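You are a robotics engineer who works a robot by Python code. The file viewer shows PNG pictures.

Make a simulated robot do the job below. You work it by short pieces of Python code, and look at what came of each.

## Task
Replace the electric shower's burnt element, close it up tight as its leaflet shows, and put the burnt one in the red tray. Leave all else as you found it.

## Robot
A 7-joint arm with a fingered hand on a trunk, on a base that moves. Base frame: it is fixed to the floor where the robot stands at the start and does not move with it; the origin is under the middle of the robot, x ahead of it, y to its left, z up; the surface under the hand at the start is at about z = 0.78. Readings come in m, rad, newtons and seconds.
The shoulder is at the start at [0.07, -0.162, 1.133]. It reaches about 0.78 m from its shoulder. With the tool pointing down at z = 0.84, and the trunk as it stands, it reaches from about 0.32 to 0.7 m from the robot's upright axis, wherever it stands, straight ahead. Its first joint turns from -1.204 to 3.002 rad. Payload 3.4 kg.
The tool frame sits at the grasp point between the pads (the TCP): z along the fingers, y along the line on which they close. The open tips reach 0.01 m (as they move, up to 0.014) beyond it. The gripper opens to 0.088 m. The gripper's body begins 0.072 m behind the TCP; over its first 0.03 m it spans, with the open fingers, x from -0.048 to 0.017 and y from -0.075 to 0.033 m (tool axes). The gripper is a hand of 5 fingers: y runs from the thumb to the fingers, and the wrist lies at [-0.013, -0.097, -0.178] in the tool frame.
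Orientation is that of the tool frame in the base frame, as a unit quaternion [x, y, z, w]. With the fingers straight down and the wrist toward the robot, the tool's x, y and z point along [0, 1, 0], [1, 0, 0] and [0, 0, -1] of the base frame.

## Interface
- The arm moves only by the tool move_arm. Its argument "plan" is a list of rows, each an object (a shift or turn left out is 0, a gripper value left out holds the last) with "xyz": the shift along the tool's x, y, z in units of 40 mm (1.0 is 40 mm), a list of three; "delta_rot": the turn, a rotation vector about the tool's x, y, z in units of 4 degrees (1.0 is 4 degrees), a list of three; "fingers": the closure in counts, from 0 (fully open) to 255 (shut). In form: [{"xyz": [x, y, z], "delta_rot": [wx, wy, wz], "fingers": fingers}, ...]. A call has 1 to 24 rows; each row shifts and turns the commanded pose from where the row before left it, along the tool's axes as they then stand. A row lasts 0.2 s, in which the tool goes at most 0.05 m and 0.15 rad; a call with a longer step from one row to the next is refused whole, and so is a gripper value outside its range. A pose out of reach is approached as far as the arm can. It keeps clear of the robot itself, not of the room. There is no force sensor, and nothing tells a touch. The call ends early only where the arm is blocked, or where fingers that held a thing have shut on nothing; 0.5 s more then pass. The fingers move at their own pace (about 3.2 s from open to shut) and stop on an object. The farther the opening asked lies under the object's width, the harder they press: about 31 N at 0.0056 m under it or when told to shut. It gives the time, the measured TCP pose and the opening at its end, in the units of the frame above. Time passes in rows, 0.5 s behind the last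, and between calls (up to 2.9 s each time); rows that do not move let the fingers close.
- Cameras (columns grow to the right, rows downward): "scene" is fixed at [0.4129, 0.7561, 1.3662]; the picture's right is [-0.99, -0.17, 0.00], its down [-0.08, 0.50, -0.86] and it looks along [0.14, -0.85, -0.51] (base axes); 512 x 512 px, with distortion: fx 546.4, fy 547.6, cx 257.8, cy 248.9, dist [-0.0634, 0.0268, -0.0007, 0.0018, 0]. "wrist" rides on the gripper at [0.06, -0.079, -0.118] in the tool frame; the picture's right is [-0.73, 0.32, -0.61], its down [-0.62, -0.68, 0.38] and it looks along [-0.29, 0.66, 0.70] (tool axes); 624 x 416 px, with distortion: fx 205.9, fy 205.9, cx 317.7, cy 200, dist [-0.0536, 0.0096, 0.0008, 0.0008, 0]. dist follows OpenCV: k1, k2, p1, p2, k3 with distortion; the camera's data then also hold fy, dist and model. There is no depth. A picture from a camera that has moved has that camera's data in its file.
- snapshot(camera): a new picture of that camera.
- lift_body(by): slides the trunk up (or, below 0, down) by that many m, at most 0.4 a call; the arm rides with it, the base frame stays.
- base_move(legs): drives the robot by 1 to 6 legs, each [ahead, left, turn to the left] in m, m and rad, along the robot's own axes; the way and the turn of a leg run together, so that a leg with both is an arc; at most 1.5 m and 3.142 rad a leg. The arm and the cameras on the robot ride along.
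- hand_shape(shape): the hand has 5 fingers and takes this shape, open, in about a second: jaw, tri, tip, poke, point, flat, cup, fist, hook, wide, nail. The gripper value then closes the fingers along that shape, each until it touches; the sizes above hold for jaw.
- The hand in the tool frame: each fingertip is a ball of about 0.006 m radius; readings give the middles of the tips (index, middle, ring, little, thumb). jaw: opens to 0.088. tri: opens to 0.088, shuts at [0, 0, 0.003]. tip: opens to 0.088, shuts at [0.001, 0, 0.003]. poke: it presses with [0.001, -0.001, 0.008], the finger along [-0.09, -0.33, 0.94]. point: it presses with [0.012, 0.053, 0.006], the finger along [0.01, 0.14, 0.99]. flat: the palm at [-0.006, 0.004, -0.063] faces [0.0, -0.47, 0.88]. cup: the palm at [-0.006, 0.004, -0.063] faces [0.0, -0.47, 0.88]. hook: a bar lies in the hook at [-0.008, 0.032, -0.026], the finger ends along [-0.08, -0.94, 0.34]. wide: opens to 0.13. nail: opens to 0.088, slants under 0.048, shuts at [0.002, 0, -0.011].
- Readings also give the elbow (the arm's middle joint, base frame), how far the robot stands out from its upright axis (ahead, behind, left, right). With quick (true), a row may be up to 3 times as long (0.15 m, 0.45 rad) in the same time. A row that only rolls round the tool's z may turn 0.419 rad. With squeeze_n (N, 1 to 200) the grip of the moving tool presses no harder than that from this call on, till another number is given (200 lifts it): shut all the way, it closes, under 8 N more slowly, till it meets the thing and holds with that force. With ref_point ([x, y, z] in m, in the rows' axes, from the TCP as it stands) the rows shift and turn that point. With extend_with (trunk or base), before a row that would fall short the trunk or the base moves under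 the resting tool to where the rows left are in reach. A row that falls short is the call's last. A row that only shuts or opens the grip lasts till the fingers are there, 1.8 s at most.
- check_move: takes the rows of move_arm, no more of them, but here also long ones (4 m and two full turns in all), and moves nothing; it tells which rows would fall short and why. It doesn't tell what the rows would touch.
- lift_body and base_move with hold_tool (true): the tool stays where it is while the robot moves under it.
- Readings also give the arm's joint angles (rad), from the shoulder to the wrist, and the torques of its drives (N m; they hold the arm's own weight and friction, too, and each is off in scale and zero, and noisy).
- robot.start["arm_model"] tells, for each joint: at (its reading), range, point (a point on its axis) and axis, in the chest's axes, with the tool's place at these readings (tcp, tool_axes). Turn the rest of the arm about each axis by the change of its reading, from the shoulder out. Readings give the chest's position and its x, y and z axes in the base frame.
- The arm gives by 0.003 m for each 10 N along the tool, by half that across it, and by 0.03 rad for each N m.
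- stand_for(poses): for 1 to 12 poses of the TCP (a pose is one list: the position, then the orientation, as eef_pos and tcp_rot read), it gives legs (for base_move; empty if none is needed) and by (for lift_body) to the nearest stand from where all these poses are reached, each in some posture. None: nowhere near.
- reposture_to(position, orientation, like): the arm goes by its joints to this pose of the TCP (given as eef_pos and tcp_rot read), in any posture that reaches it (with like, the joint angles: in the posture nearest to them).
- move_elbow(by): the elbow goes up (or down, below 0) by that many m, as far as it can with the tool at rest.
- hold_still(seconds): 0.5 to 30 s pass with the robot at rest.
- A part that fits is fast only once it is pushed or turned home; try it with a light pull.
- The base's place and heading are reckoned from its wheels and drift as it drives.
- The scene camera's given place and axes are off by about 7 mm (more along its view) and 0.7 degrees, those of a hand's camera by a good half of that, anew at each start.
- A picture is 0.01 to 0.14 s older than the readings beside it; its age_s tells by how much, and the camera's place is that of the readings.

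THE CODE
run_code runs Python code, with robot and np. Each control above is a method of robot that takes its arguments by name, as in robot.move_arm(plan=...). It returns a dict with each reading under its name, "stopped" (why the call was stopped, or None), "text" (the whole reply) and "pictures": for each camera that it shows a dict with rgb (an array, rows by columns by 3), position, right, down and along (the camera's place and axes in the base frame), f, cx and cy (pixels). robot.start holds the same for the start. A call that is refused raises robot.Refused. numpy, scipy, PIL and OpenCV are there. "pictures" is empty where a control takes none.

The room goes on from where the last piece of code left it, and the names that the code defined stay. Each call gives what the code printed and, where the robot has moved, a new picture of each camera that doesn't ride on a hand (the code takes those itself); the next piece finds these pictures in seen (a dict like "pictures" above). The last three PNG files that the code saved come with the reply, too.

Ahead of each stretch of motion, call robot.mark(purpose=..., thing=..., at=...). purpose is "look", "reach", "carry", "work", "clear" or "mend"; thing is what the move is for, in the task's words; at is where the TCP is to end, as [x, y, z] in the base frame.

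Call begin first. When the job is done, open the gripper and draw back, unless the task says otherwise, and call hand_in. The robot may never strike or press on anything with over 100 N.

Request:
begin()

```text
The code runs in /workdir/runs/start0.
time_s: 0.0
eef_pos: [0.5429, -0.0786, 1.1042]
tcp_rot: [0.707, 0.707, 0.0, -0.001]
finger_gap: 0.0879
shape: jaw
fingertips: [[0.005, 0.049, 0.0022], [-0.0091, 0.0498, 0.0029], [-0.023, 0.0496, 0.0003], [-0.0365, 0.0479, -0.0155], [-0.0002, -0.0499, 0.0013]]
joint angles: [2.007, 0.609, -1.649, 1.754, -1.777, 1.41, -1.974]
joint torques: [14.16, -1.82, 4.87, -2.07, -0.55, -0.16, -0.01]
elbow: [0.3132, -0.3157, 1.245]
trunk travel left (down, up): [-0.619, 0.321]
robot x, y, heading: [0.0003, -0.0004, 0.001]
stands out: [0.607, 0.261, 0.261, 0.38]
chest position: [0.0014, -0.0022, 1.1325]
chest axes: [[1.0, 0.0, -0.0009], [0.0, 1.0, 0.0014], [0.0009, -0.0014, 1.0]]
at 0 s; pictures: scene
```

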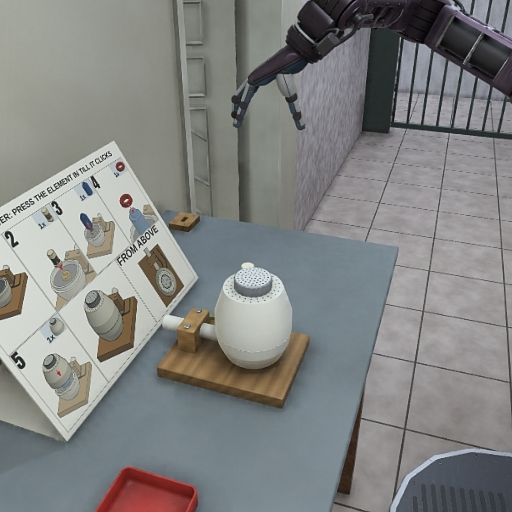

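```python
from PIL import Image
import cv2, json
def save(p, name, scale=1, crop=None):
    im = Image.fromarray(p['rgb'])
    if crop: im = im.crop(crop)
    if scale!=1: im = im.resize((int(im.width*scale), int(im.height*scale)), Image.LANCZOS)
    im.save(name)
r = robot.snapshot(camera='wrist')
print(r['text'])
w0 = r['pictures']['wrist']
print({k:v for k,v in w0.items() if k!='rgb'})
save(w0,'w0.png',2)
s0 = robot.snapshot(camera='scene')['pictures']['scene']
print({k:v for k,v in s0.items() if k!='rgb'})
save(s0,'s0.png',2)
save(s0,'s0c.png',4,(0,130,260,450))
print({k:v for k,v in robot.start.items() if k!='pictures'})
```

```text
taken
{'position': array([ 0.4627, -0.0183,  1.223 ]), 'right': array([ 0.3238, -0.7267,  0.6059]), 'down': array([-0.6815, -0.6233, -0.3835]), 'along': array([ 0.6563, -0.2888, -0.697 ]), 'f': 205.9, 'cx': 317.7, 'cy': 200.0, 'fy': 205.9, 'dist': array([-0.0536,  0.0096,  0.0008,  0.0008,  0.    ]), 'model': 'radial', 'age_s': 0.045}
{'position': array([0.4129, 0.7561, 1.3662]), 'right': array([-0.9859, -0.1675,  0.    ]), 'down': array([-0.0848,  0.4992, -0.8623]), 'along': array([ 0.1445, -0.8501, -0.5064]), 'f': 546.4, 'cx': 257.8, 'cy': 248.9, 'fy': 547.6, 'dist': array([-0.0634,  0.0268, -0.0007,  0.0018,  0.    ]), 'model': 'radial', 'age_s': 0.044}
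{'stopped': None, 'text': 'time_s: 0.0\neef_pos: [0.5429, -0.0786, 1.1042]\ntcp_rot: [0.707, 0.707, 0.0, -0.001]\nfinger_gap: 0.0879\nshape: jaw\nfingertips: [[0.005, 0.049, 0.0022], [-0.0091, 0.0498, 0.0029], [-0.023, 0.0496, 0.0003], [-0.0365, 0.0479, -0.0155], [-0.0002, -0.0499, 0.0013]]\njoint angles: [2.007, 0.609, -1.649, 1.754, -1.777, 1.41, -1.974]\njoint torques: [14.16, -1.82, 4.87, -2.07, -0.55, -0.16, -0.01]\nelbow: [0.3132, -0.3157, 1.245]\ntrunk travel left (down, up): [-0.619, 0.321]\nrobot x, y, heading: [0.0003, -0.0004, 0.001]\nstands out: [0.607, 0.261, 0.261, 0.38]\nchest position: [0.0014, -0.0022, 1.1325]\nchest axes: [[1.0, 0.0, -0.0009], [0.0, 1.0, 0.0014], [0.0009, -0.0014, 1.0]]', 'time_s': 0.0, 'eef_pos': [0.5429, -0.0786, 1.1042], 'tcp_rot': [0.707, 0.707, 0.0, -0.001], 'finger_gap': 0.0879, 'shape': 'jaw', 'fingertips': [[0.005, 0.049, 0.0022], [-0.0091, 0.0498, 0.0029], [-0.023, 0.0496, 0.0003], [-0.0365, 0.0479, -0.0155], [-0.0002, -0.0499, 0.0013]], 'joint angles': [2.007, 0.609, -1.649, 1.754, -1.777, 1.41, -1.974], 'joint torques': [14.16, -1.82, 4.87, -2.07, -0.55, -0.16, -0.01], 'elbow': [0.3132, -0.3157, 1.245], 'trunk travel left (down, up)': [-0.619, 0.321], 'robot x, y, heading': [0.0003, -0.0004, 0.001], 'stands out': [0.607, 0.261, 0.261, 0.38], 'chest position': [0.0014, -0.0022, 1.1325], 'chest axes': [[1.0, 0.0, -0.0009], [0.0, 1.0, 0.0014], [0.0009, -0.0014, 1.0]], 'arm_model': {'at': [2.00783, 0.60842, -1.64846, 1.75336, -1.77744, 1.4104, -1.97362], 'range': [[-1.15192, 2.96706], [-0.40143, 2.56563], [-2.56563, 2.56563], [0.03491, 2.51327], [-2.86234, 2.86234], [-1.41372, 1.41372], [-3.00197, 3.00197]], 'point': [[0.0689, -0.0935, 0.0002], [0.0689, -0.1601, 0.0003], [0.1378, -0.213, 0.0326], [0.3142, -0.3132, 0.1129], [0.3717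, -0.2491, 0.1323], [0.4436, -0.0878, 0.1507], [0.4767, -0.0879, 0.1069]], 'axis': [[0.0, -1.0, 0.0014], [0.4241, -0.0013, -0.9056], [0.7431, -0.5711, 0.3488], [-0.3826, 0.065, 0.9216], [0.4051, 0.9083, 0.1041], [-0.7342, 0.391, -0.555], [0.6025, -0.0014, -0.7981]], 'slides': [False, False, False, False, False, False, False], 'tcp': [0.5406, -0.0755, -0.027], 'tool_axes': [[0.0, 1.0, -0.0017], [1.0, 0.0, 0.0009], [0.0009, -0.0017, -1.0]]}}
at 0 s; pictures: w0.png, s0.png, s0c.png
```

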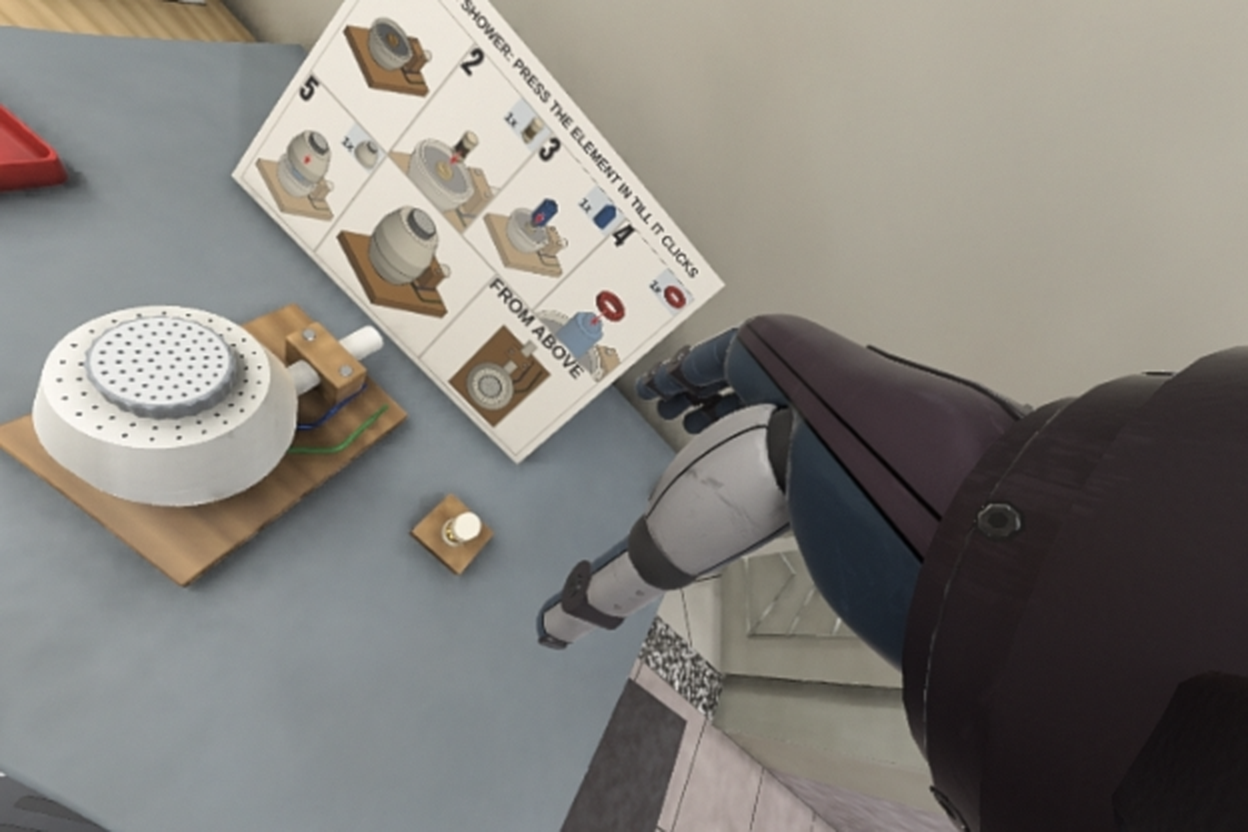

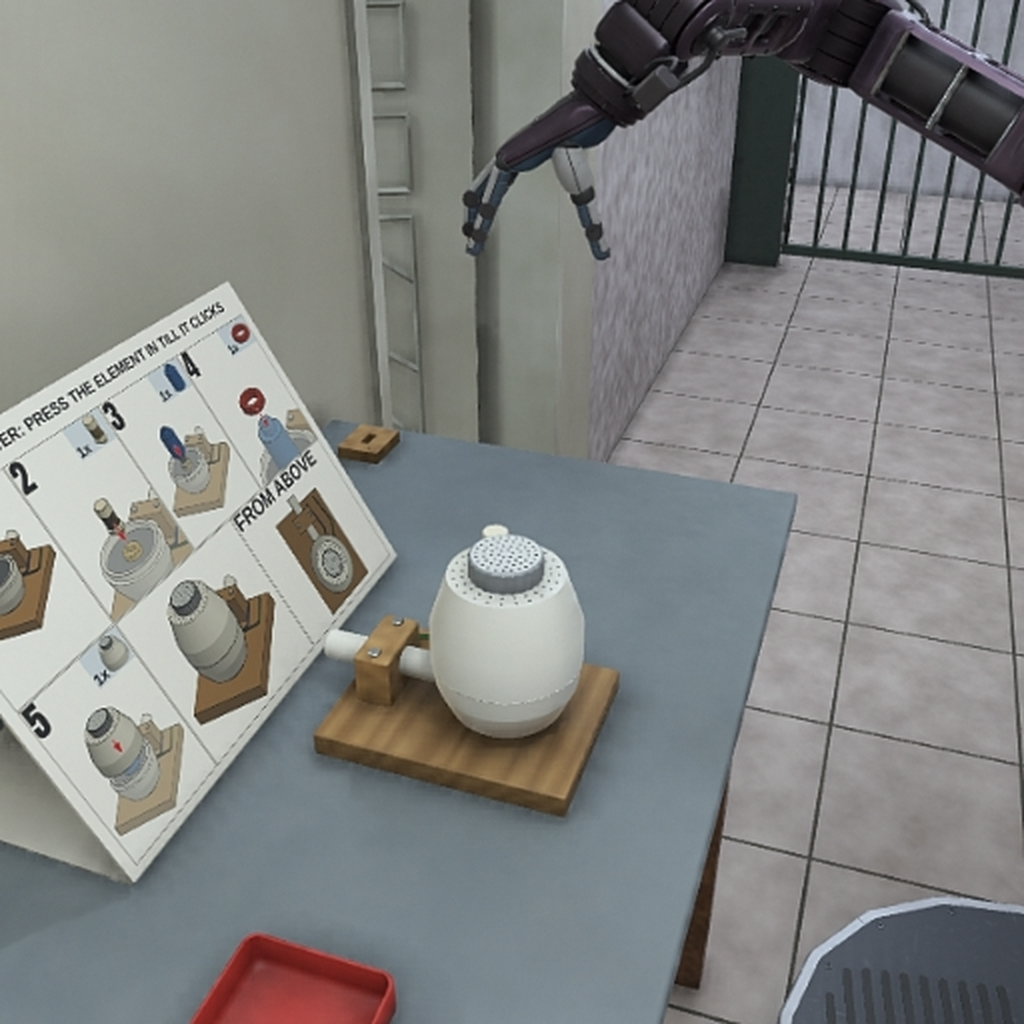

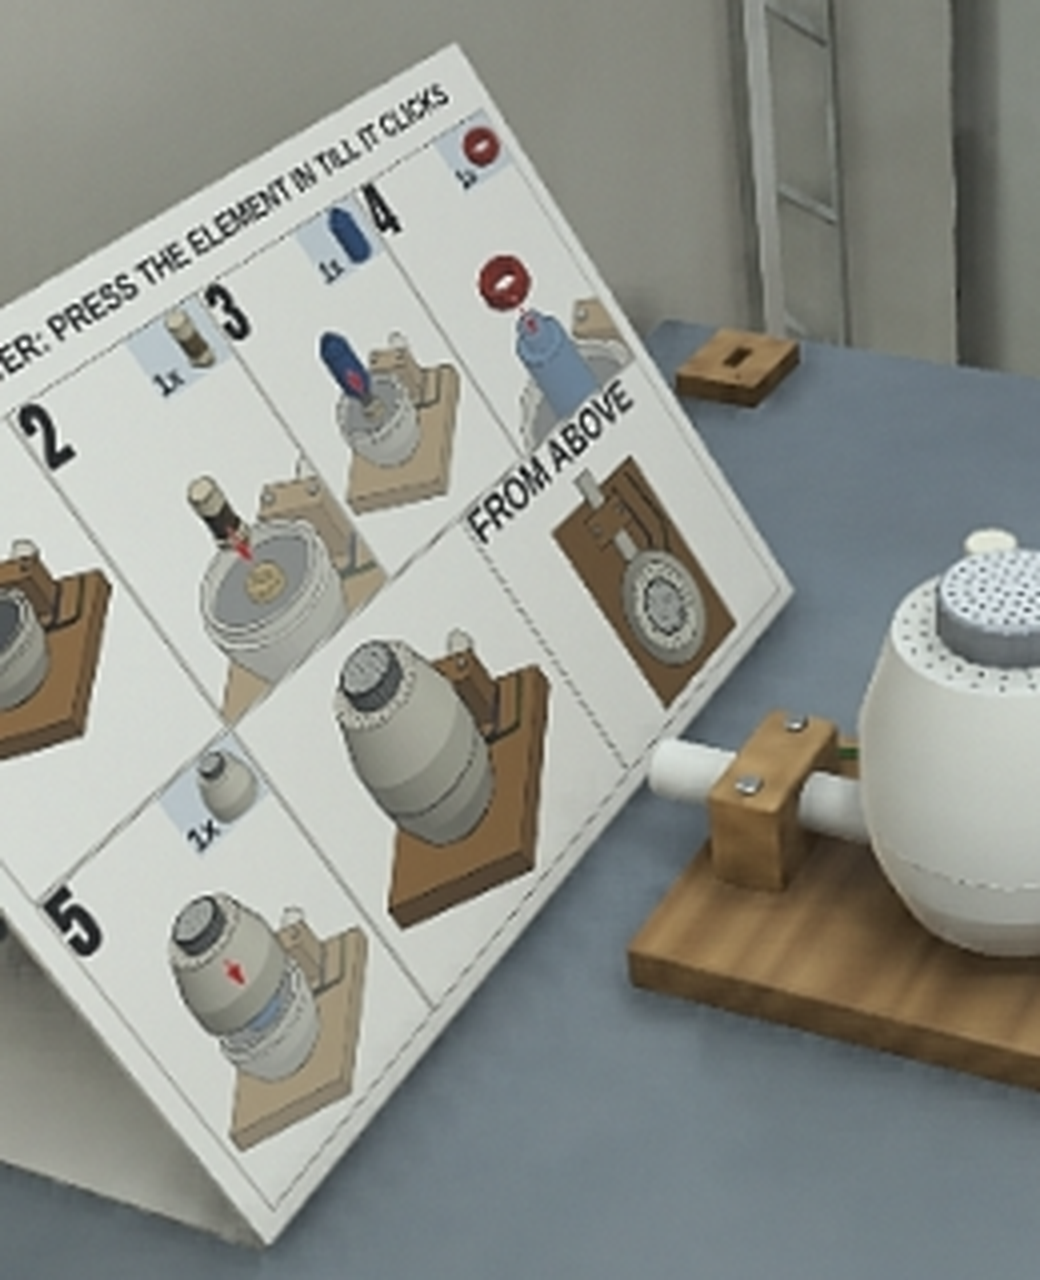

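```python
from scipy.spatial.transform import Rotation as Rot
def K(p): return np.array([[p['f'],0,p['cx']],[0,p.get('fy',p['f']),p['cy']],[0,0,1.]])
def Rc(p): return np.array([p['right'],p['down'],p['along']]).T
def ray(p,u,v):
    x = cv2.undistortPointsIter(np.array([[[u,v]]],float),K(p),np.array(p['dist'],float),None,None,(3,100,1e-9))[0,0]
    d = Rc(p)@np.array([x[0],x[1],1.]); return np.array(p['position'],float), d/np.linalg.norm(d)
def onz(p,u,v,z):
    o,d = ray(p,u,v); return o+d*(z-o[2])/d[2]
def proj(p,P):
    P=np.atleast_2d(np.array(P,float)); Q=(P-np.array(p['position']))@Rc(p)
    uv,_=cv2.projectPoints(Q,np.zeros(3),np.zeros(3),K(p),np.array(p['dist'],float)); return uv[:,0,:]
def tri(obs):
    A=np.zeros((3,3));b=np.zeros(3);rs=[]
    for p,u,v in obs:
        o,d=ray(p,u,v);M=np.eye(3)-np.outer(d,d);A+=M;b+=M@o;rs.append((o,M))
    X=np.linalg.solve(A,b);return X,[round(float(np.linalg.norm(M@(X-o))),4) for o,M in rs]
np.set_printoptions(precision=4,suppress=True)
print('knob top',tri([(s0,253,277.5),(w0,80,180)]))
print('new el top',tri([(s0,247.5,265),(w0,233,262.5)]))
print('leaflet TR',tri([(s0,114.5,141),(w0,362,142)]))
print('leaflet BR',tri([(s0,198.5,277.5),(w0,258.5,231)]))
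print('leaflet BL',tri([(s0,67,441),(w0,116,88)]))
print('board',tri([(s0,309.5,335.5),(w0,93,291.5)]))
print('screw',tri([(s0,199,311),(w0,173,185.5)]),tri([(s0,187,326.5),(w0,154.5,168)]))
print('slot block',onz(s0,184,219,0.795))
for uv in [(128,468),(197,488)]: print('tray',onz(s0,*uv,0.80))
for uv in [(398,247),(335,511),(165,210)]: print('table',onz(s0,*uv,0.78))
TR=tri([(s0,114.5,141),(w0,362,142)])[0];BR=tri([(s0,198.5,277.5),(w0,258.5,231)])[0];BL=tri([(s0,67,441),(w0,116,88)])[0]
def rect(p,O,ex,ey,W,H):
    g=np.stack(np.meshgrid(np.linspace(0,1,W),np.linspace(0,1,H)),-1).reshape(-1,2)
    P=O+g[:,:1]*ex+g[:,1:]*ey
    uv=proj(p,P).reshape(H,W,2).astype(np.float32)
    return cv2.remap(p['rgb'],uv[...,0],uv[...,1],cv2.INTER_CUBIC)
TL=TR+BL-BR
Image.fromarray(rect(s0,TL,TR-TL,BL-TL,1400,900)).save('l1.png')
Image.fromarray(rect(w0,TL,TR-TL,BL-TL,1400,900)).save('l2.png')
save(w0,'w0c.png',5,(0,130,270,310))
```

```text
knob top (array([0.5289, 0.1178, 0.9384]), [0.0006, 0.0006])
new el top (array([ 0.5761, -0.0835,  0.8301]), [0.0012, 0.0012])
leaflet TR (array([ 0.8239, -0.124 ,  1.0417]), [0.0017, 0.0017])
leaflet BR (array([ 0.6779, -0.1001,  0.7814]), [0.0026, 0.0026])
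leaflet BL (array([0.7483, 0.3144, 0.7794]), [0.0004, 0.0004])
board (array([0.4488, 0.0532, 0.7916]), [0.0023, 0.0023])
screw (array([0.6248, 0.0793, 0.8391]), [0.0014, 0.0014]) (array([0.6321, 0.1204, 0.8385]), [0.0005, 0.0005])
slot block [ 0.7644 -0.307   0.795 ]
tray [0.643  0.3549 0.8   ]
tray [0.5522 0.367  0.8   ]
table [ 0.2861 -0.2859  0.78  ]
table [0.3891 0.3561 0.78  ]
table [ 0.8324 -0.373   0.78  ]
at 0 s; pictures: l1.png, l2.png, w0c.png
```

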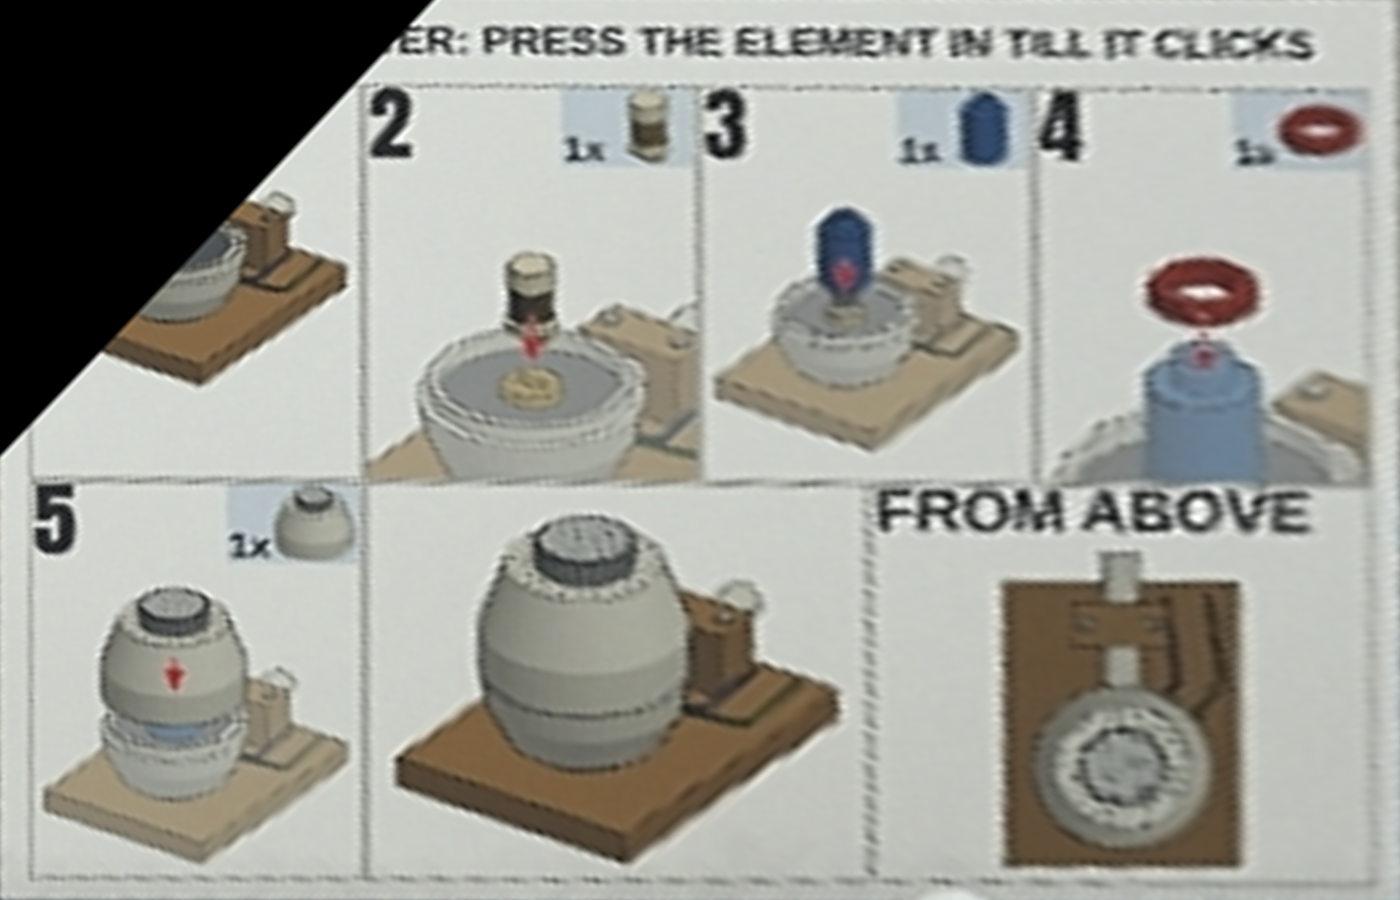

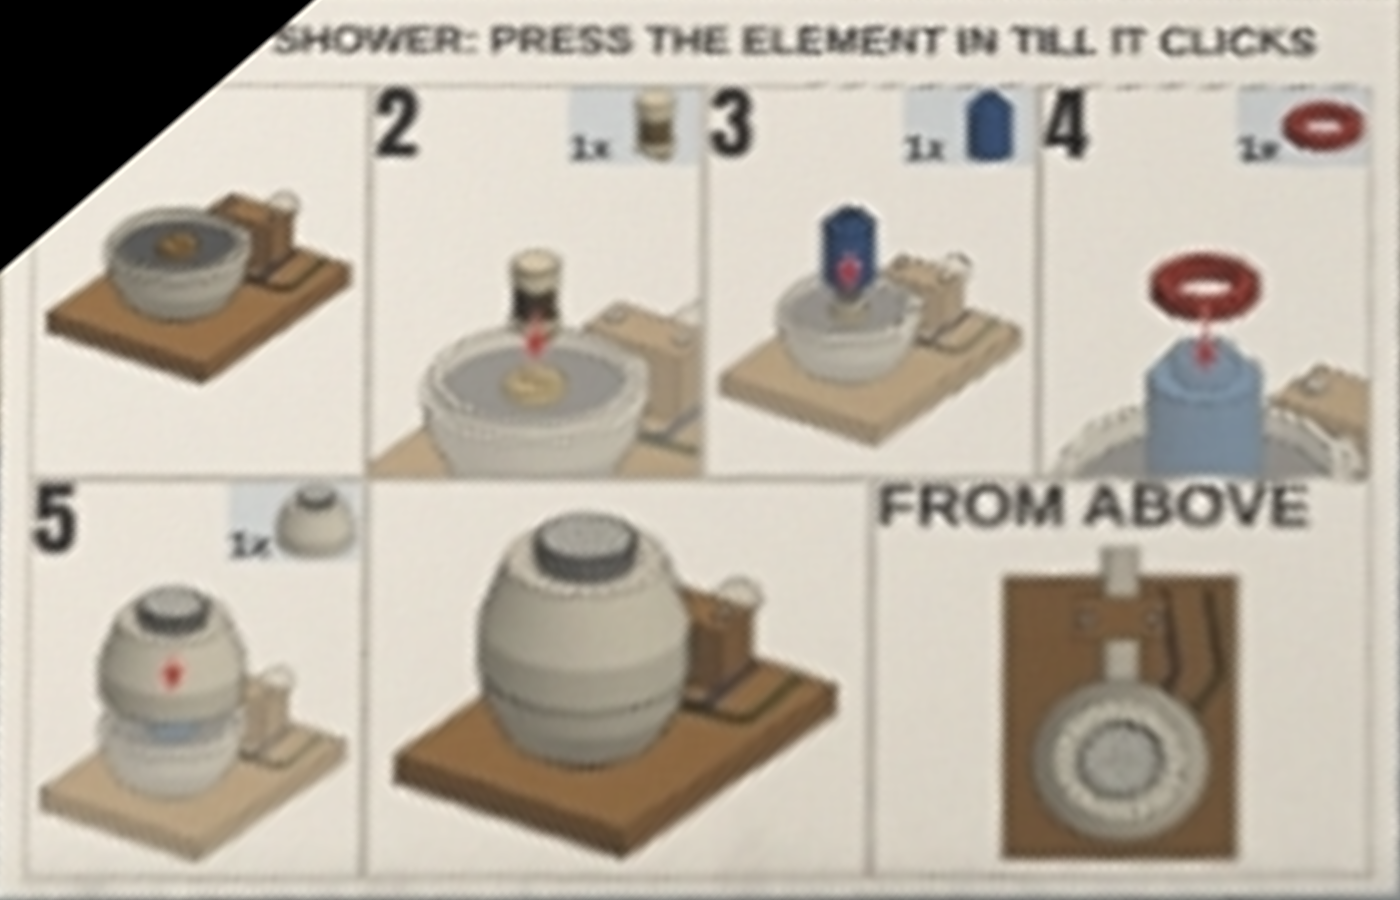

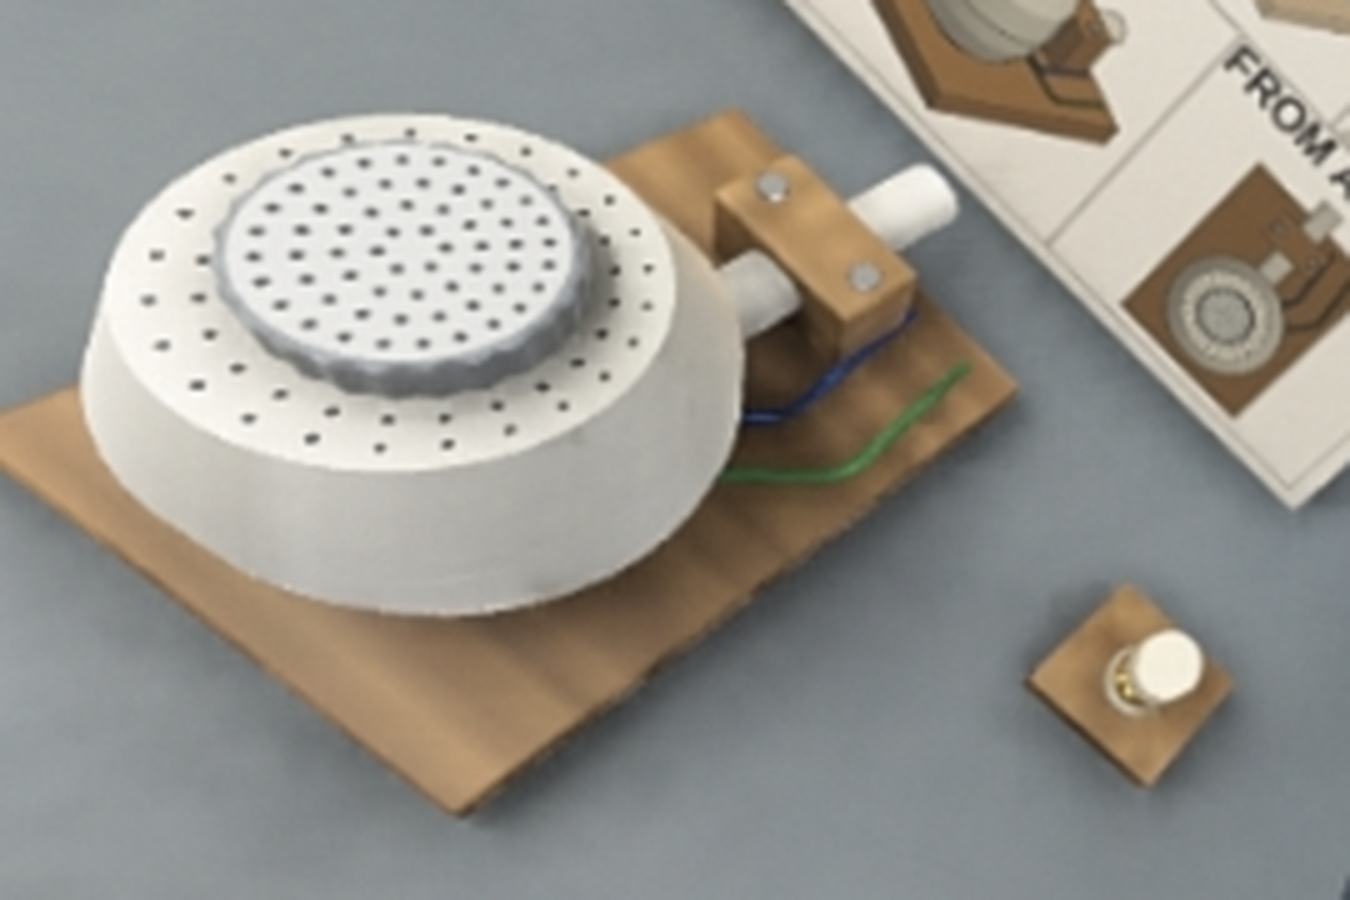

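```python
def avg(cam,n=8):
    ps=[robot.snapshot(camera=cam)['pictures'][cam] for _ in range(n)]
    p=dict(ps[-1]); p['rgb']=np.clip(np.mean([q['rgb'].astype(float) for q in ps],0)+0.5,0,255).astype(np.uint8); return p
from PIL import ImageDraw
def zoom(p,name,box,sc=8,pts=None,curves=None,grid=10):
    x0,y0,x1,y1=box
    im=Image.fromarray(p['rgb']).crop(box).resize(((x1-x0)*sc,(y1-y0)*sc),Image.BICUBIC)
    d=ImageDraw.Draw(im)
    f=lambda u,v:((u-x0+0.5)*sc,(v-y0+0.5)*sc)
    if grid:
        for u in range((x0//grid+1)*grid,x1,grid):
            X=f(u,0)[0]; d.line([(X,0),(X,8)],fill=(255,255,0)); d.text((X+2,8),str(u),fill=(255,255,0))
        for v in range((y0//grid+1)*grid,y1,grid):
            Y=f(0,v)[1]; d.line([(0,Y),(8,Y)],fill=(255,255,0)); d.text((10,Y-5),str(v),fill=(255,255,0))
    if pts is not None:
        for u,v in pts:
            X,Y=f(u,v); d.line([(X-5,Y),(X+5,Y)],fill=(255,0,0)); d.line([(X,Y-5),(X,Y+5)],fill=(255,0,0))
    if curves is not None:
        for c in curves:
            d.line([f(u,v) for u,v in c],fill=(255,0,255),width=1)
    im.save(name)
s0=avg('scene'); w0=avg('wrist')
st=robot.start
def pose(r): return np.array(r['eef_pos']),Rot.from_quat(r['tcp_rot'])
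def tips(r):
    P,R=pose(r); return P+R.apply(np.array(r['fingertips']))
zoom(s0,'a.png',(200,250,310,380),8)
zoom(s0,'b.png',(215,60,325,140),10,pts=proj(s0,tips(st)))
zoom(w0,'c.png',(250,150,400,340),6,pts=proj(w0,tips(st)))
print(robot.snapshot(camera='scene')['text'])
```

```text
taken
at 0 s; pictures: a.png, b.png, c.png
```

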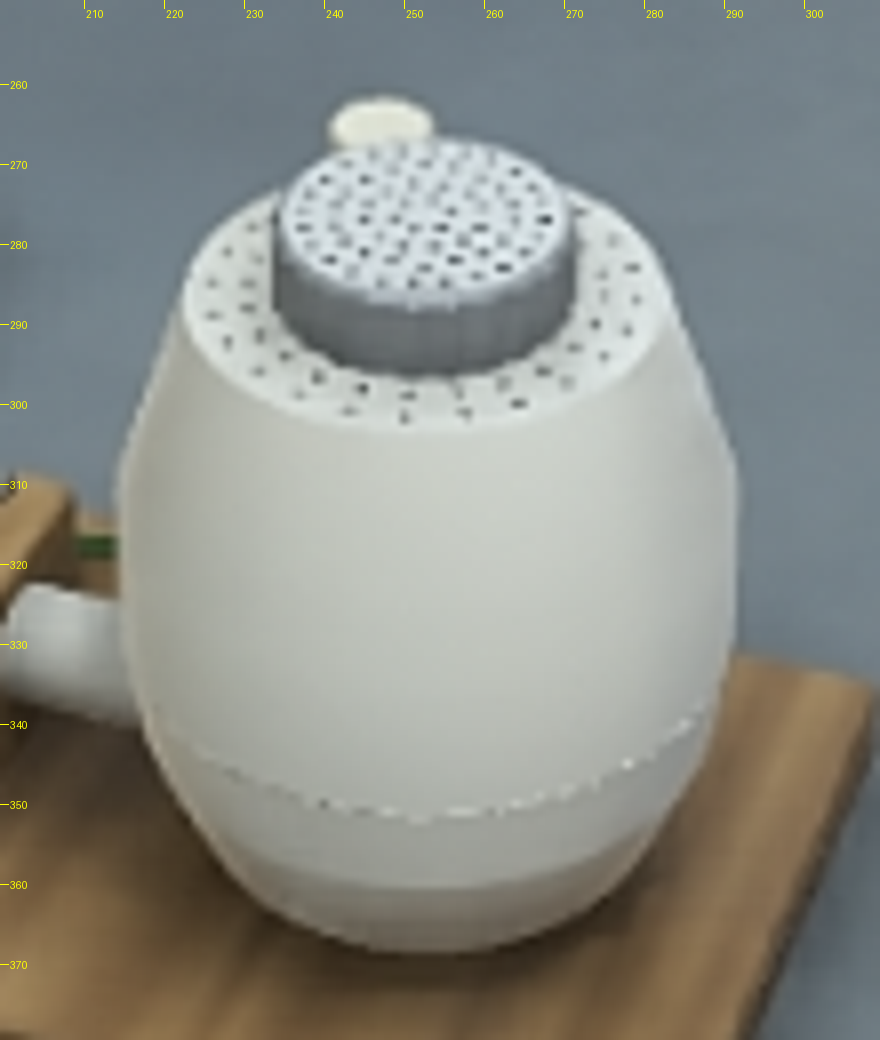

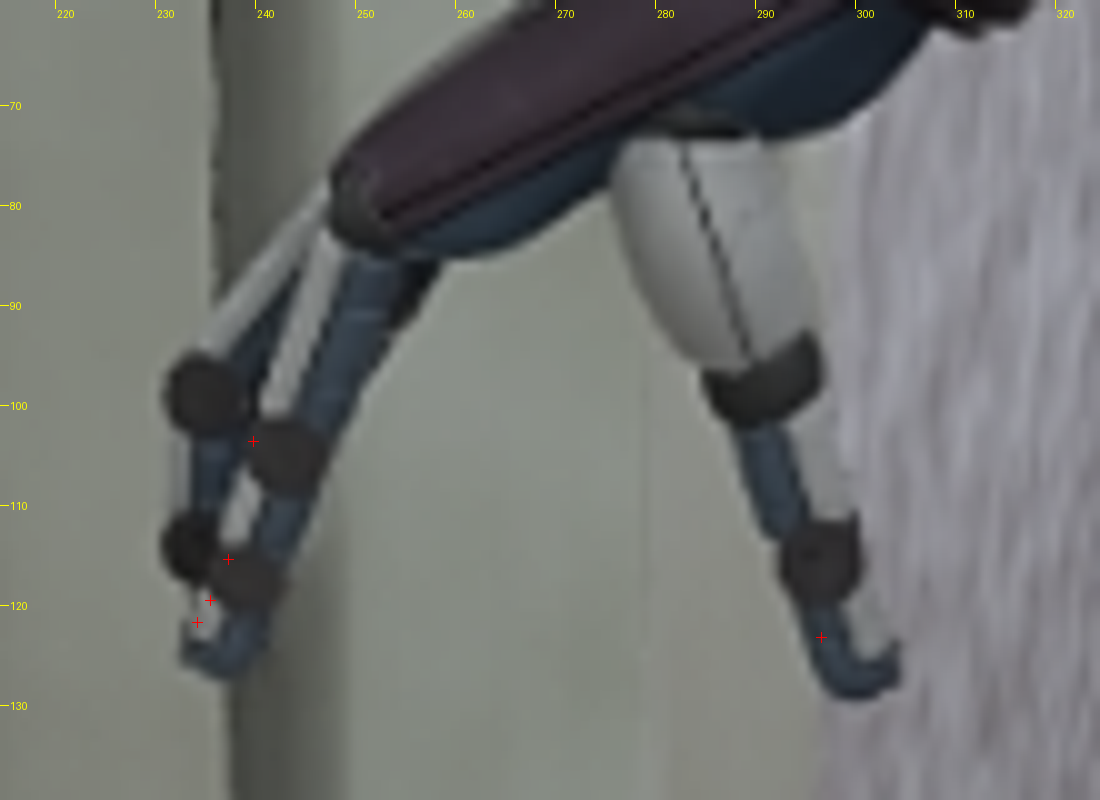

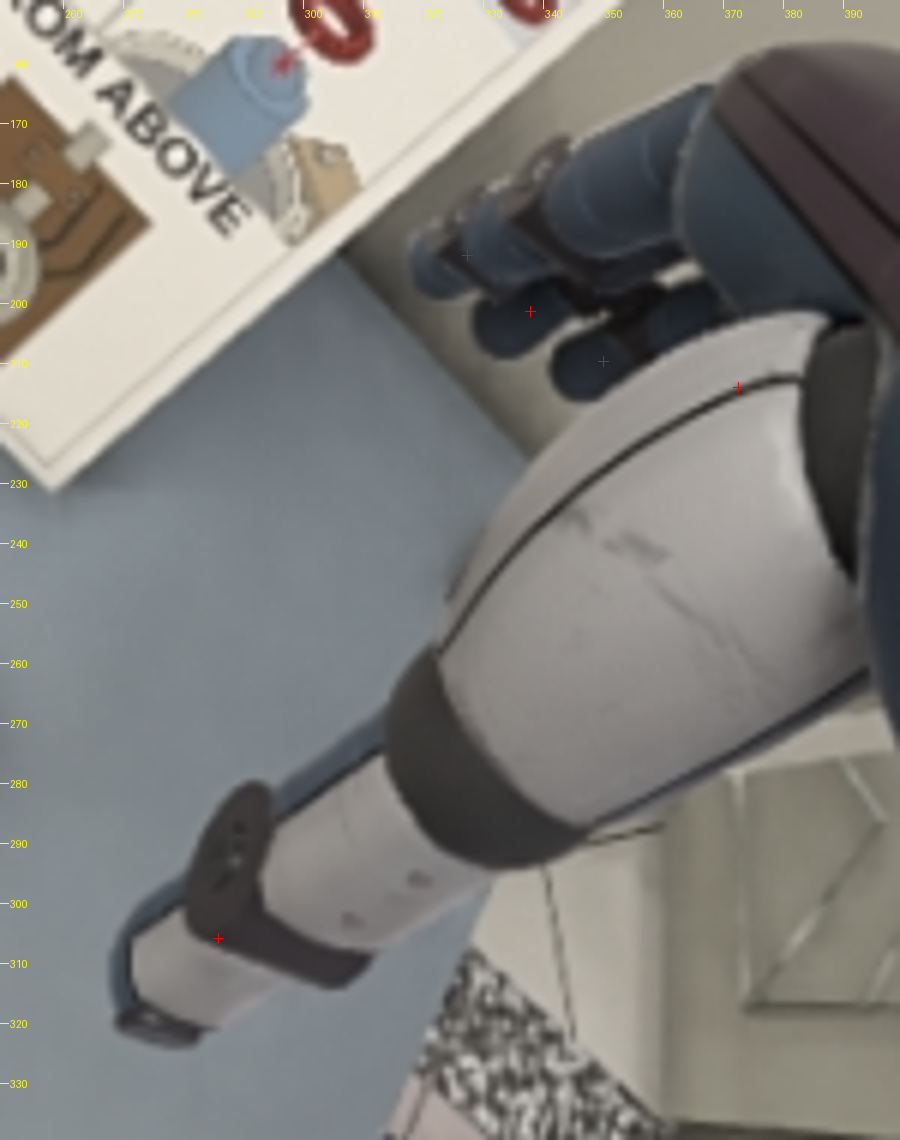

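```python
def circ(c,r,n=73):
    a=np.linspace(0,2*np.pi,n); return np.array(c)+np.stack([r*np.cos(a),r*np.sin(a),0*a],1)
C=np.array([0.5292,0.1178])
cs=[circ([*C,0.939],0.0255),circ([*C,0.923],0.027),circ([*C,0.923],0.0435),circ([*C,0.89],0.057),circ([*C,0.842],0.055)]
zoom(s0,'a.png',(200,250,310,380),8,curves=[proj(s0,c) for c in cs])
zoom(w0,'b.png',(0,140,170,270),7,curves=[proj(w0,c) for c in cs])
R0=Rot.from_matrix(np.array([[0,1,0],[1,0,0],[0,0,-1.]]).T)
def Ry(deg): return Rot.from_euler('z',deg,degrees=True)*R0
def row(P0,Ra,P1,Rb,f=None):
    d={'xyz':[float(x) for x in Ra.inv().apply(np.array(P1)-np.array(P0))/0.04],'delta_rot':[float(x) for x in np.degrees((Ra.inv()*Rb).as_rotvec())/4]}
    if f is not None: d['fingers']=int(round(f))
    return d
P,R=pose(st)
G=np.array([0.529,0.118,0.935])
for sgn in (1,-1):
    plan=[row(P,R,G,Ry(0))]+[row(G,Ry(sgn*10*i),G,Ry(sgn*10*(i+1))) for i in range(20)]
    print(robot.check_move(plan=plan)['text'])
```

```text
would fall short: row 8, 9, 10, 11, 12, 13, 14, 15, 16, 17, 18, 19, 20, 21 (row 8: joint 7 at its end (1 is at the shoulder); short by 0.0 m and 0.105 rad; no clear posture reaches the last pose from here; it does with the base 0.2 m ahead and 0.0 to the left; with extend_with the robot looks for a place from which the rows are in reach)
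fingertips at the last pose, as now bent (base frame): [[0.484, 0.097, 0.934], [0.478, 0.11, 0.933], [0.473, 0.123, 0.936], [0.471, 0.136, 0.952], [0.575, 0.136, 0.935]]
would fall short: row 7, 8, 9, 10, 11, 12, 13, 14, 15, 16, 17, 18, 19, 20, 21 (row 7: the arm would meet the robot's body; short by 0.0 m and 0.192 rad; no clear posture reaches the last pose from here; it does with the base 0.1 m ahead and 0.0 to the left; it does with the tool turned by [0.227, -0.471, 0.0] rad about the base axes; with extend_with the robot looks for a place from which the rows are in reach)
fingertips at the last pose, as now bent (base frame): [[0.48, 0.131, 0.934], [0.484, 0.144, 0.933], [0.489, 0.158, 0.936], [0.495, 0.169, 0.952], [0.575, 0.102, 0.935]]
at 0 s; pictures: scene, a.png, b.png
```

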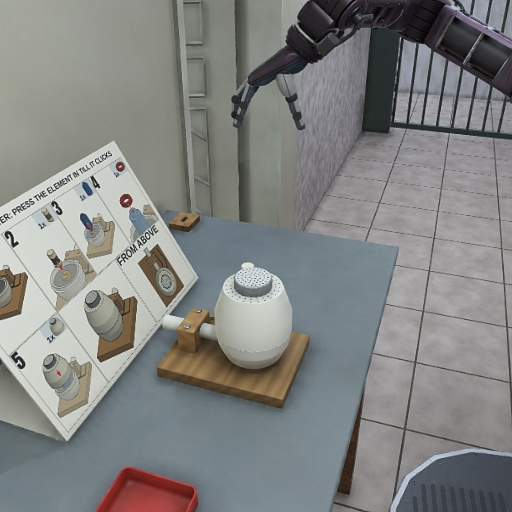

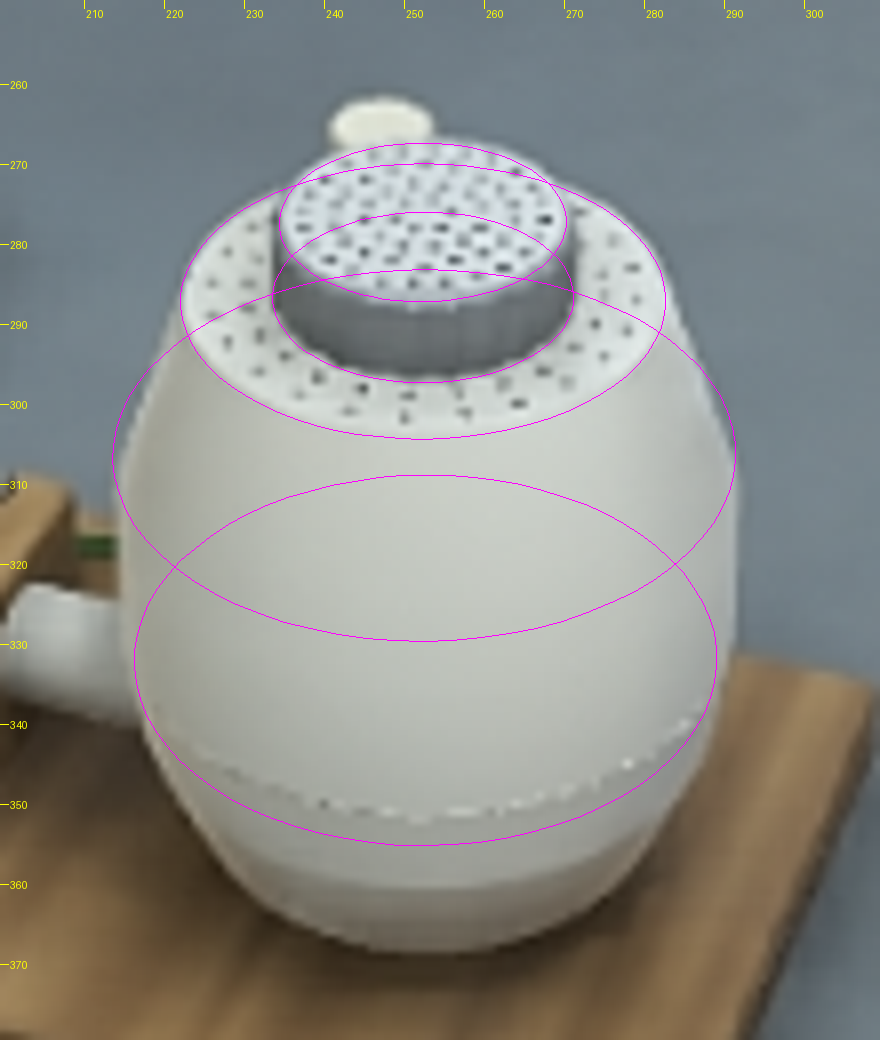

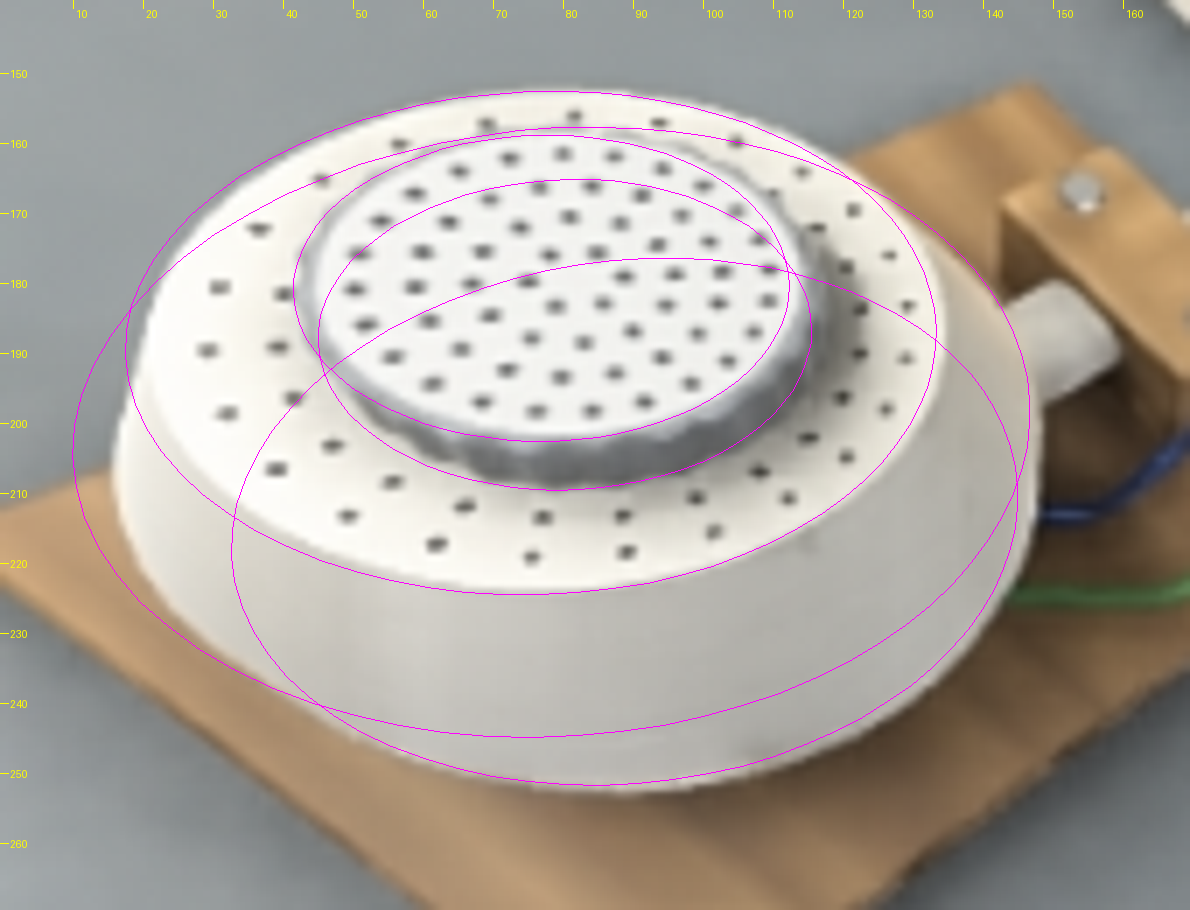

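```python
from scipy.spatial.transform import Slerp
from scipy.interpolate import CubicSpline, PchipInterpolator
S={'P':np.array(st['eef_pos']),'R':Rot.from_quat(st['tcp_rot']),'r':st}
LOG=[]; VIEWS={'w0':(w0,st)}
def yaw_of(R):
    y=R.as_matrix()[:,1]; return np.degrees(np.arctan2(y[1],y[0]))
def show(r):
    P,R=pose(r)
    print('t',r['time_s'],'P',P,'dP',(P-S['P'])*1000,'yaw %.2f'%yaw_of(R),'dR',np.degrees((R*S['R'].inv()).as_rotvec()).round(2),'gap',r['finger_gap'],'stop',r['stopped'])
    print('   tips',np.array(r['fingertips'])[[0,1,4]].tolist(),'\n   q',r['joint angles'] if 'joint angles' in r else None,'tau',r.get('joint torques'))
def cnt(gap): return float(np.clip(255*(1-gap/0.088),0,255))
def run(poses,fs=None,quiet=False,check=False,**kw):
    # poses: list of (P,R) one per row
    plan=[];P,R=S['P'],S['R']
    for i,(P1,R1) in enumerate(poses):
        f=None if fs is None else (fs[i] if hasattr(fs,'__len__') else fs)
        plan.append(row(P,R,P1,R1,f));P,R=np.array(P1,float),R1
    if check:
        t=robot.check_move(plan=plan)['text'];print(len(plan),t.split('\n')[0]);return t
    r=robot.move_arm(plan=plan,**kw)
    S['P'],S['R'],S['r']=P,R,r;LOG.append((P,R,r))
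    if not quiet: show(r)
    return r
def path(wps,v=0.035,w=0.12,nmin=2,blend=0.03):
    # smooth way through waypoints [(P,R),...] with rounded corners and eased ends
    Ps=[S['P']]+[np.array(p,float) for p,_ in wps];Rs=Rot.concatenate([S['R']]+[r for _,r in wps])
    L=[max(np.linalg.norm(Ps[i+1]-Ps[i])/v,(Rs[i].inv()*Rs[i+1]).magnitude()/w,1e-6) for i in range(len(Ps)-1)]
    s=np.r_[0,np.cumsum(L)];sl=Slerp(s,Rs);Ps=np.array(Ps)
    n=int(min(24,max(nmin,np.ceil(s[-1]+1.0))))
    wt=np.ones(n)
    if n>2: wt[0]=wt[-1]=0.5
    t=np.cumsum(wt)/wt.sum()*s[-1];t[-1]=s[-1]
    out=[]
    for ti in t:
        h=min(blend/v,ti,s[-1]-ti);tt=np.linspace(ti-h,ti+h,21)
        out.append((np.array([np.interp(tt,s,Ps[:,k]).mean() for k in range(3)]),sl(min(ti,s[-1]))))
    return out
def view(name):
    p=avg('wrist',6);VIEWS[name]=(p,S['r']);return p
G=np.array([0.529,0.117,0.99])
robot.mark(purpose='reach',thing="shower's cover",at=[0.529,0.117,0.937])
r=robot.hand_shape(shape='tri');print(r['text']);print(r.keys())
ps=path([((0.533,0.08,1.03),Ry(-36)),(G,Ry(-45))])
t=run(ps,check=True)
if 'fall short' not in t or 'no row' in t:
    r=run(ps,cnt(0.072));print(r['text'])
    w1=view('w1');save(w1,'a.png',2)
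```

```text
time_s: 0.9
eef_pos: [0.5427, -0.0789, 1.1047]
tcp_rot: [0.707, 0.707, 0.0, -0.001]
finger_gap: 0.0866
shape: tri
fingertips: [[0.0067, 0.0489, 0.0019], [-0.0073, 0.0496, 0.003], [-0.0209, -0.0063, -0.0416], [-0.0314, -0.0074, -0.0471], [-0.0002, -0.0499, 0.0013]]
joint angles: [2.009, 0.609, -1.648, 1.752, -1.775, 1.41, -1.976]
joint torques: [14.3, -1.74, 4.59, -2.05, -0.52, -0.16, -0.04]
elbow: [0.3132, -0.3157, 1.245]
trunk travel left (down, up): [-0.619, 0.321]
robot x, y, heading: [0.0003, -0.0004, 0.001]
stands out: [0.607, 0.261, 0.261, 0.38]
chest position: [0.0013, -0.0022, 1.1325]
chest axes: [[1.0, 0.0, -0.0009], [0.0, 1.0, 0.0014], [0.0009, -0.0014, 1.0]]
dict_keys(['stopped', 'text', 'time_s', 'eef_pos', 'tcp_rot', 'finger_gap', 'shape', 'fingertips', 'joint angles', 'joint torques', 'elbow', 'trunk travel left (down, up)', 'robot x, y, heading', 'stands out', 'chest position', 'chest axes', 'pictures'])
8 every row is in reach
t 3.7 P [0.5283 0.1176 0.9919] dP [-0.7  0.6  1.9] yaw -44.97 dR [0.11 0.04 0.03] gap 0.0728 stop None
   tips [[0.0067, 0.0419, 0.0035], [-0.0072, 0.0416, 0.004], [0.0007, -0.0424, 0.0032]] 
   q [2.094, -0.347, -2.239, 1.147, -1.302, 1.408, -1.059] tau [14.74, 2.75, 2.55, -3.57, -0.5, 0.2, -0.01]
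time_s: 3.7
eef_pos: [0.5283, 0.1176, 0.9919]
tcp_rot: [0.924, 0.383, 0.0, -0.001]
finger_gap: 0.0728
shape: tri
fingertips: [[0.0067, 0.0419, 0.0035], [-0.0072, 0.0416, 0.004], [-0.0211, -0.006, -0.0465], [-0.0307, -0.0077, -0.0521], [0.0007, -0.0424, 0.0032]]
joint angles: [2.094, -0.347, -2.239, 1.147, -1.302, 1.408, -1.059]
joint torques: [14.74, 2.75, 2.55, -3.57, -0.5, 0.2, -0.01]
elbow: [0.3237, -0.037, 1.2594]
joints allow a turn about the tool's z of: [0.0, -1.745]
trunk travel left (down, up): [-0.619, 0.321]
robot x, y, heading: [0.0003, -0.0004, 0.001]
stands out: [0.574, 0.261, 0.261, 0.261]
chest position: [0.0006, -0.0011, 1.1334]
chest axes: [[1.0, 0.0, -0.0009], [0.0, 1.0, 0.0001], [0.0009, -0.0001, 1.0]]
at 4 s; pictures: scene, a.png
```

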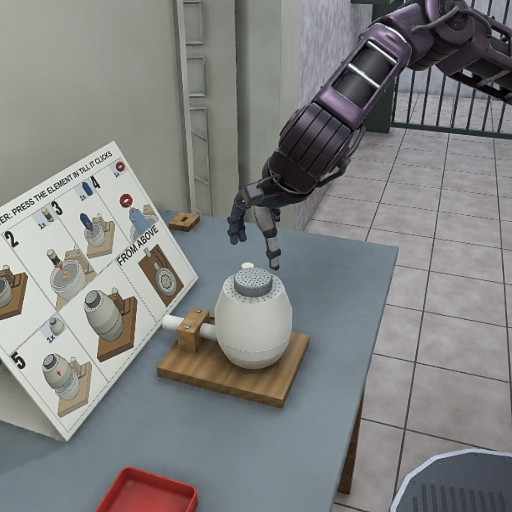

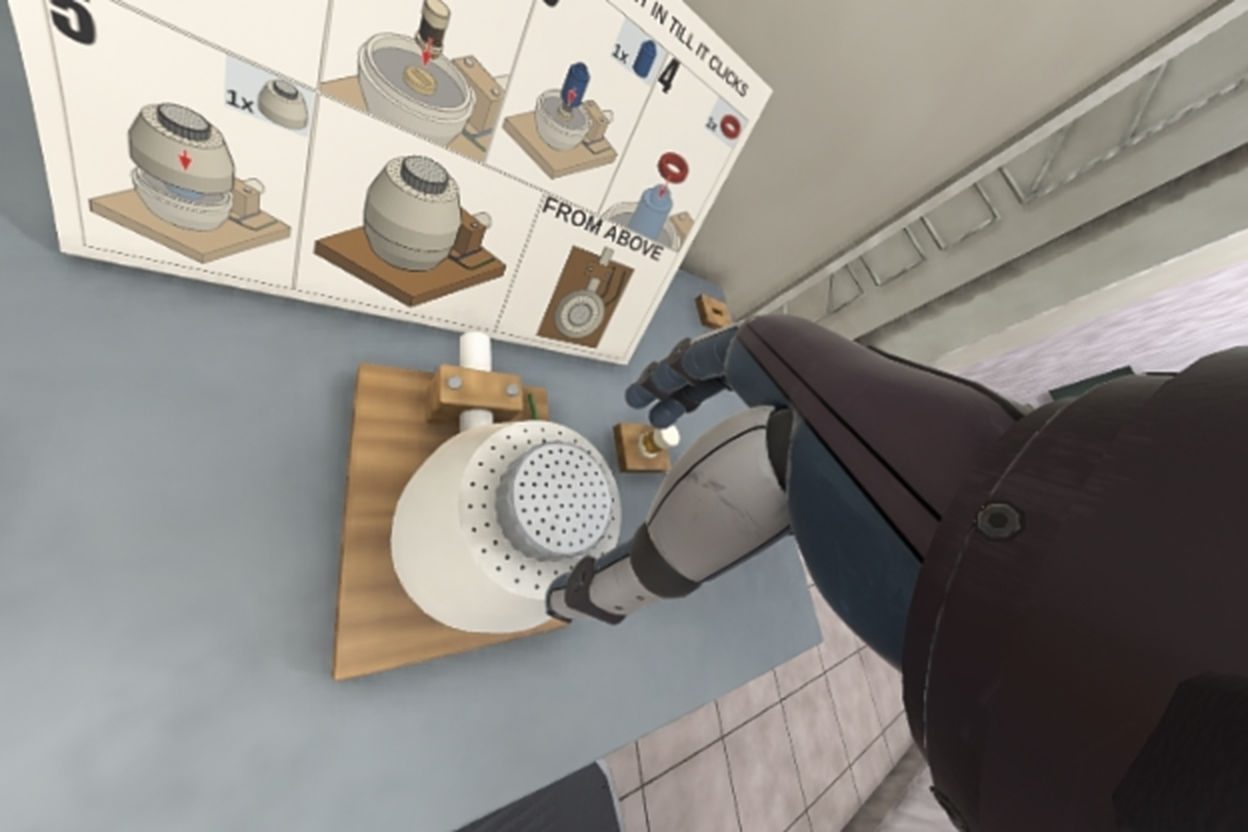

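```python
s1=avg('scene')
zoom(w1,'a.png',(160,160,350,345),6)
zoom(w0,'b.png',(80,135,280,300),6)
zoom(s1,'c.png',(150,195,330,415),5)
```

```text
at 4 s; pictures: a.png, b.png, c.png
```

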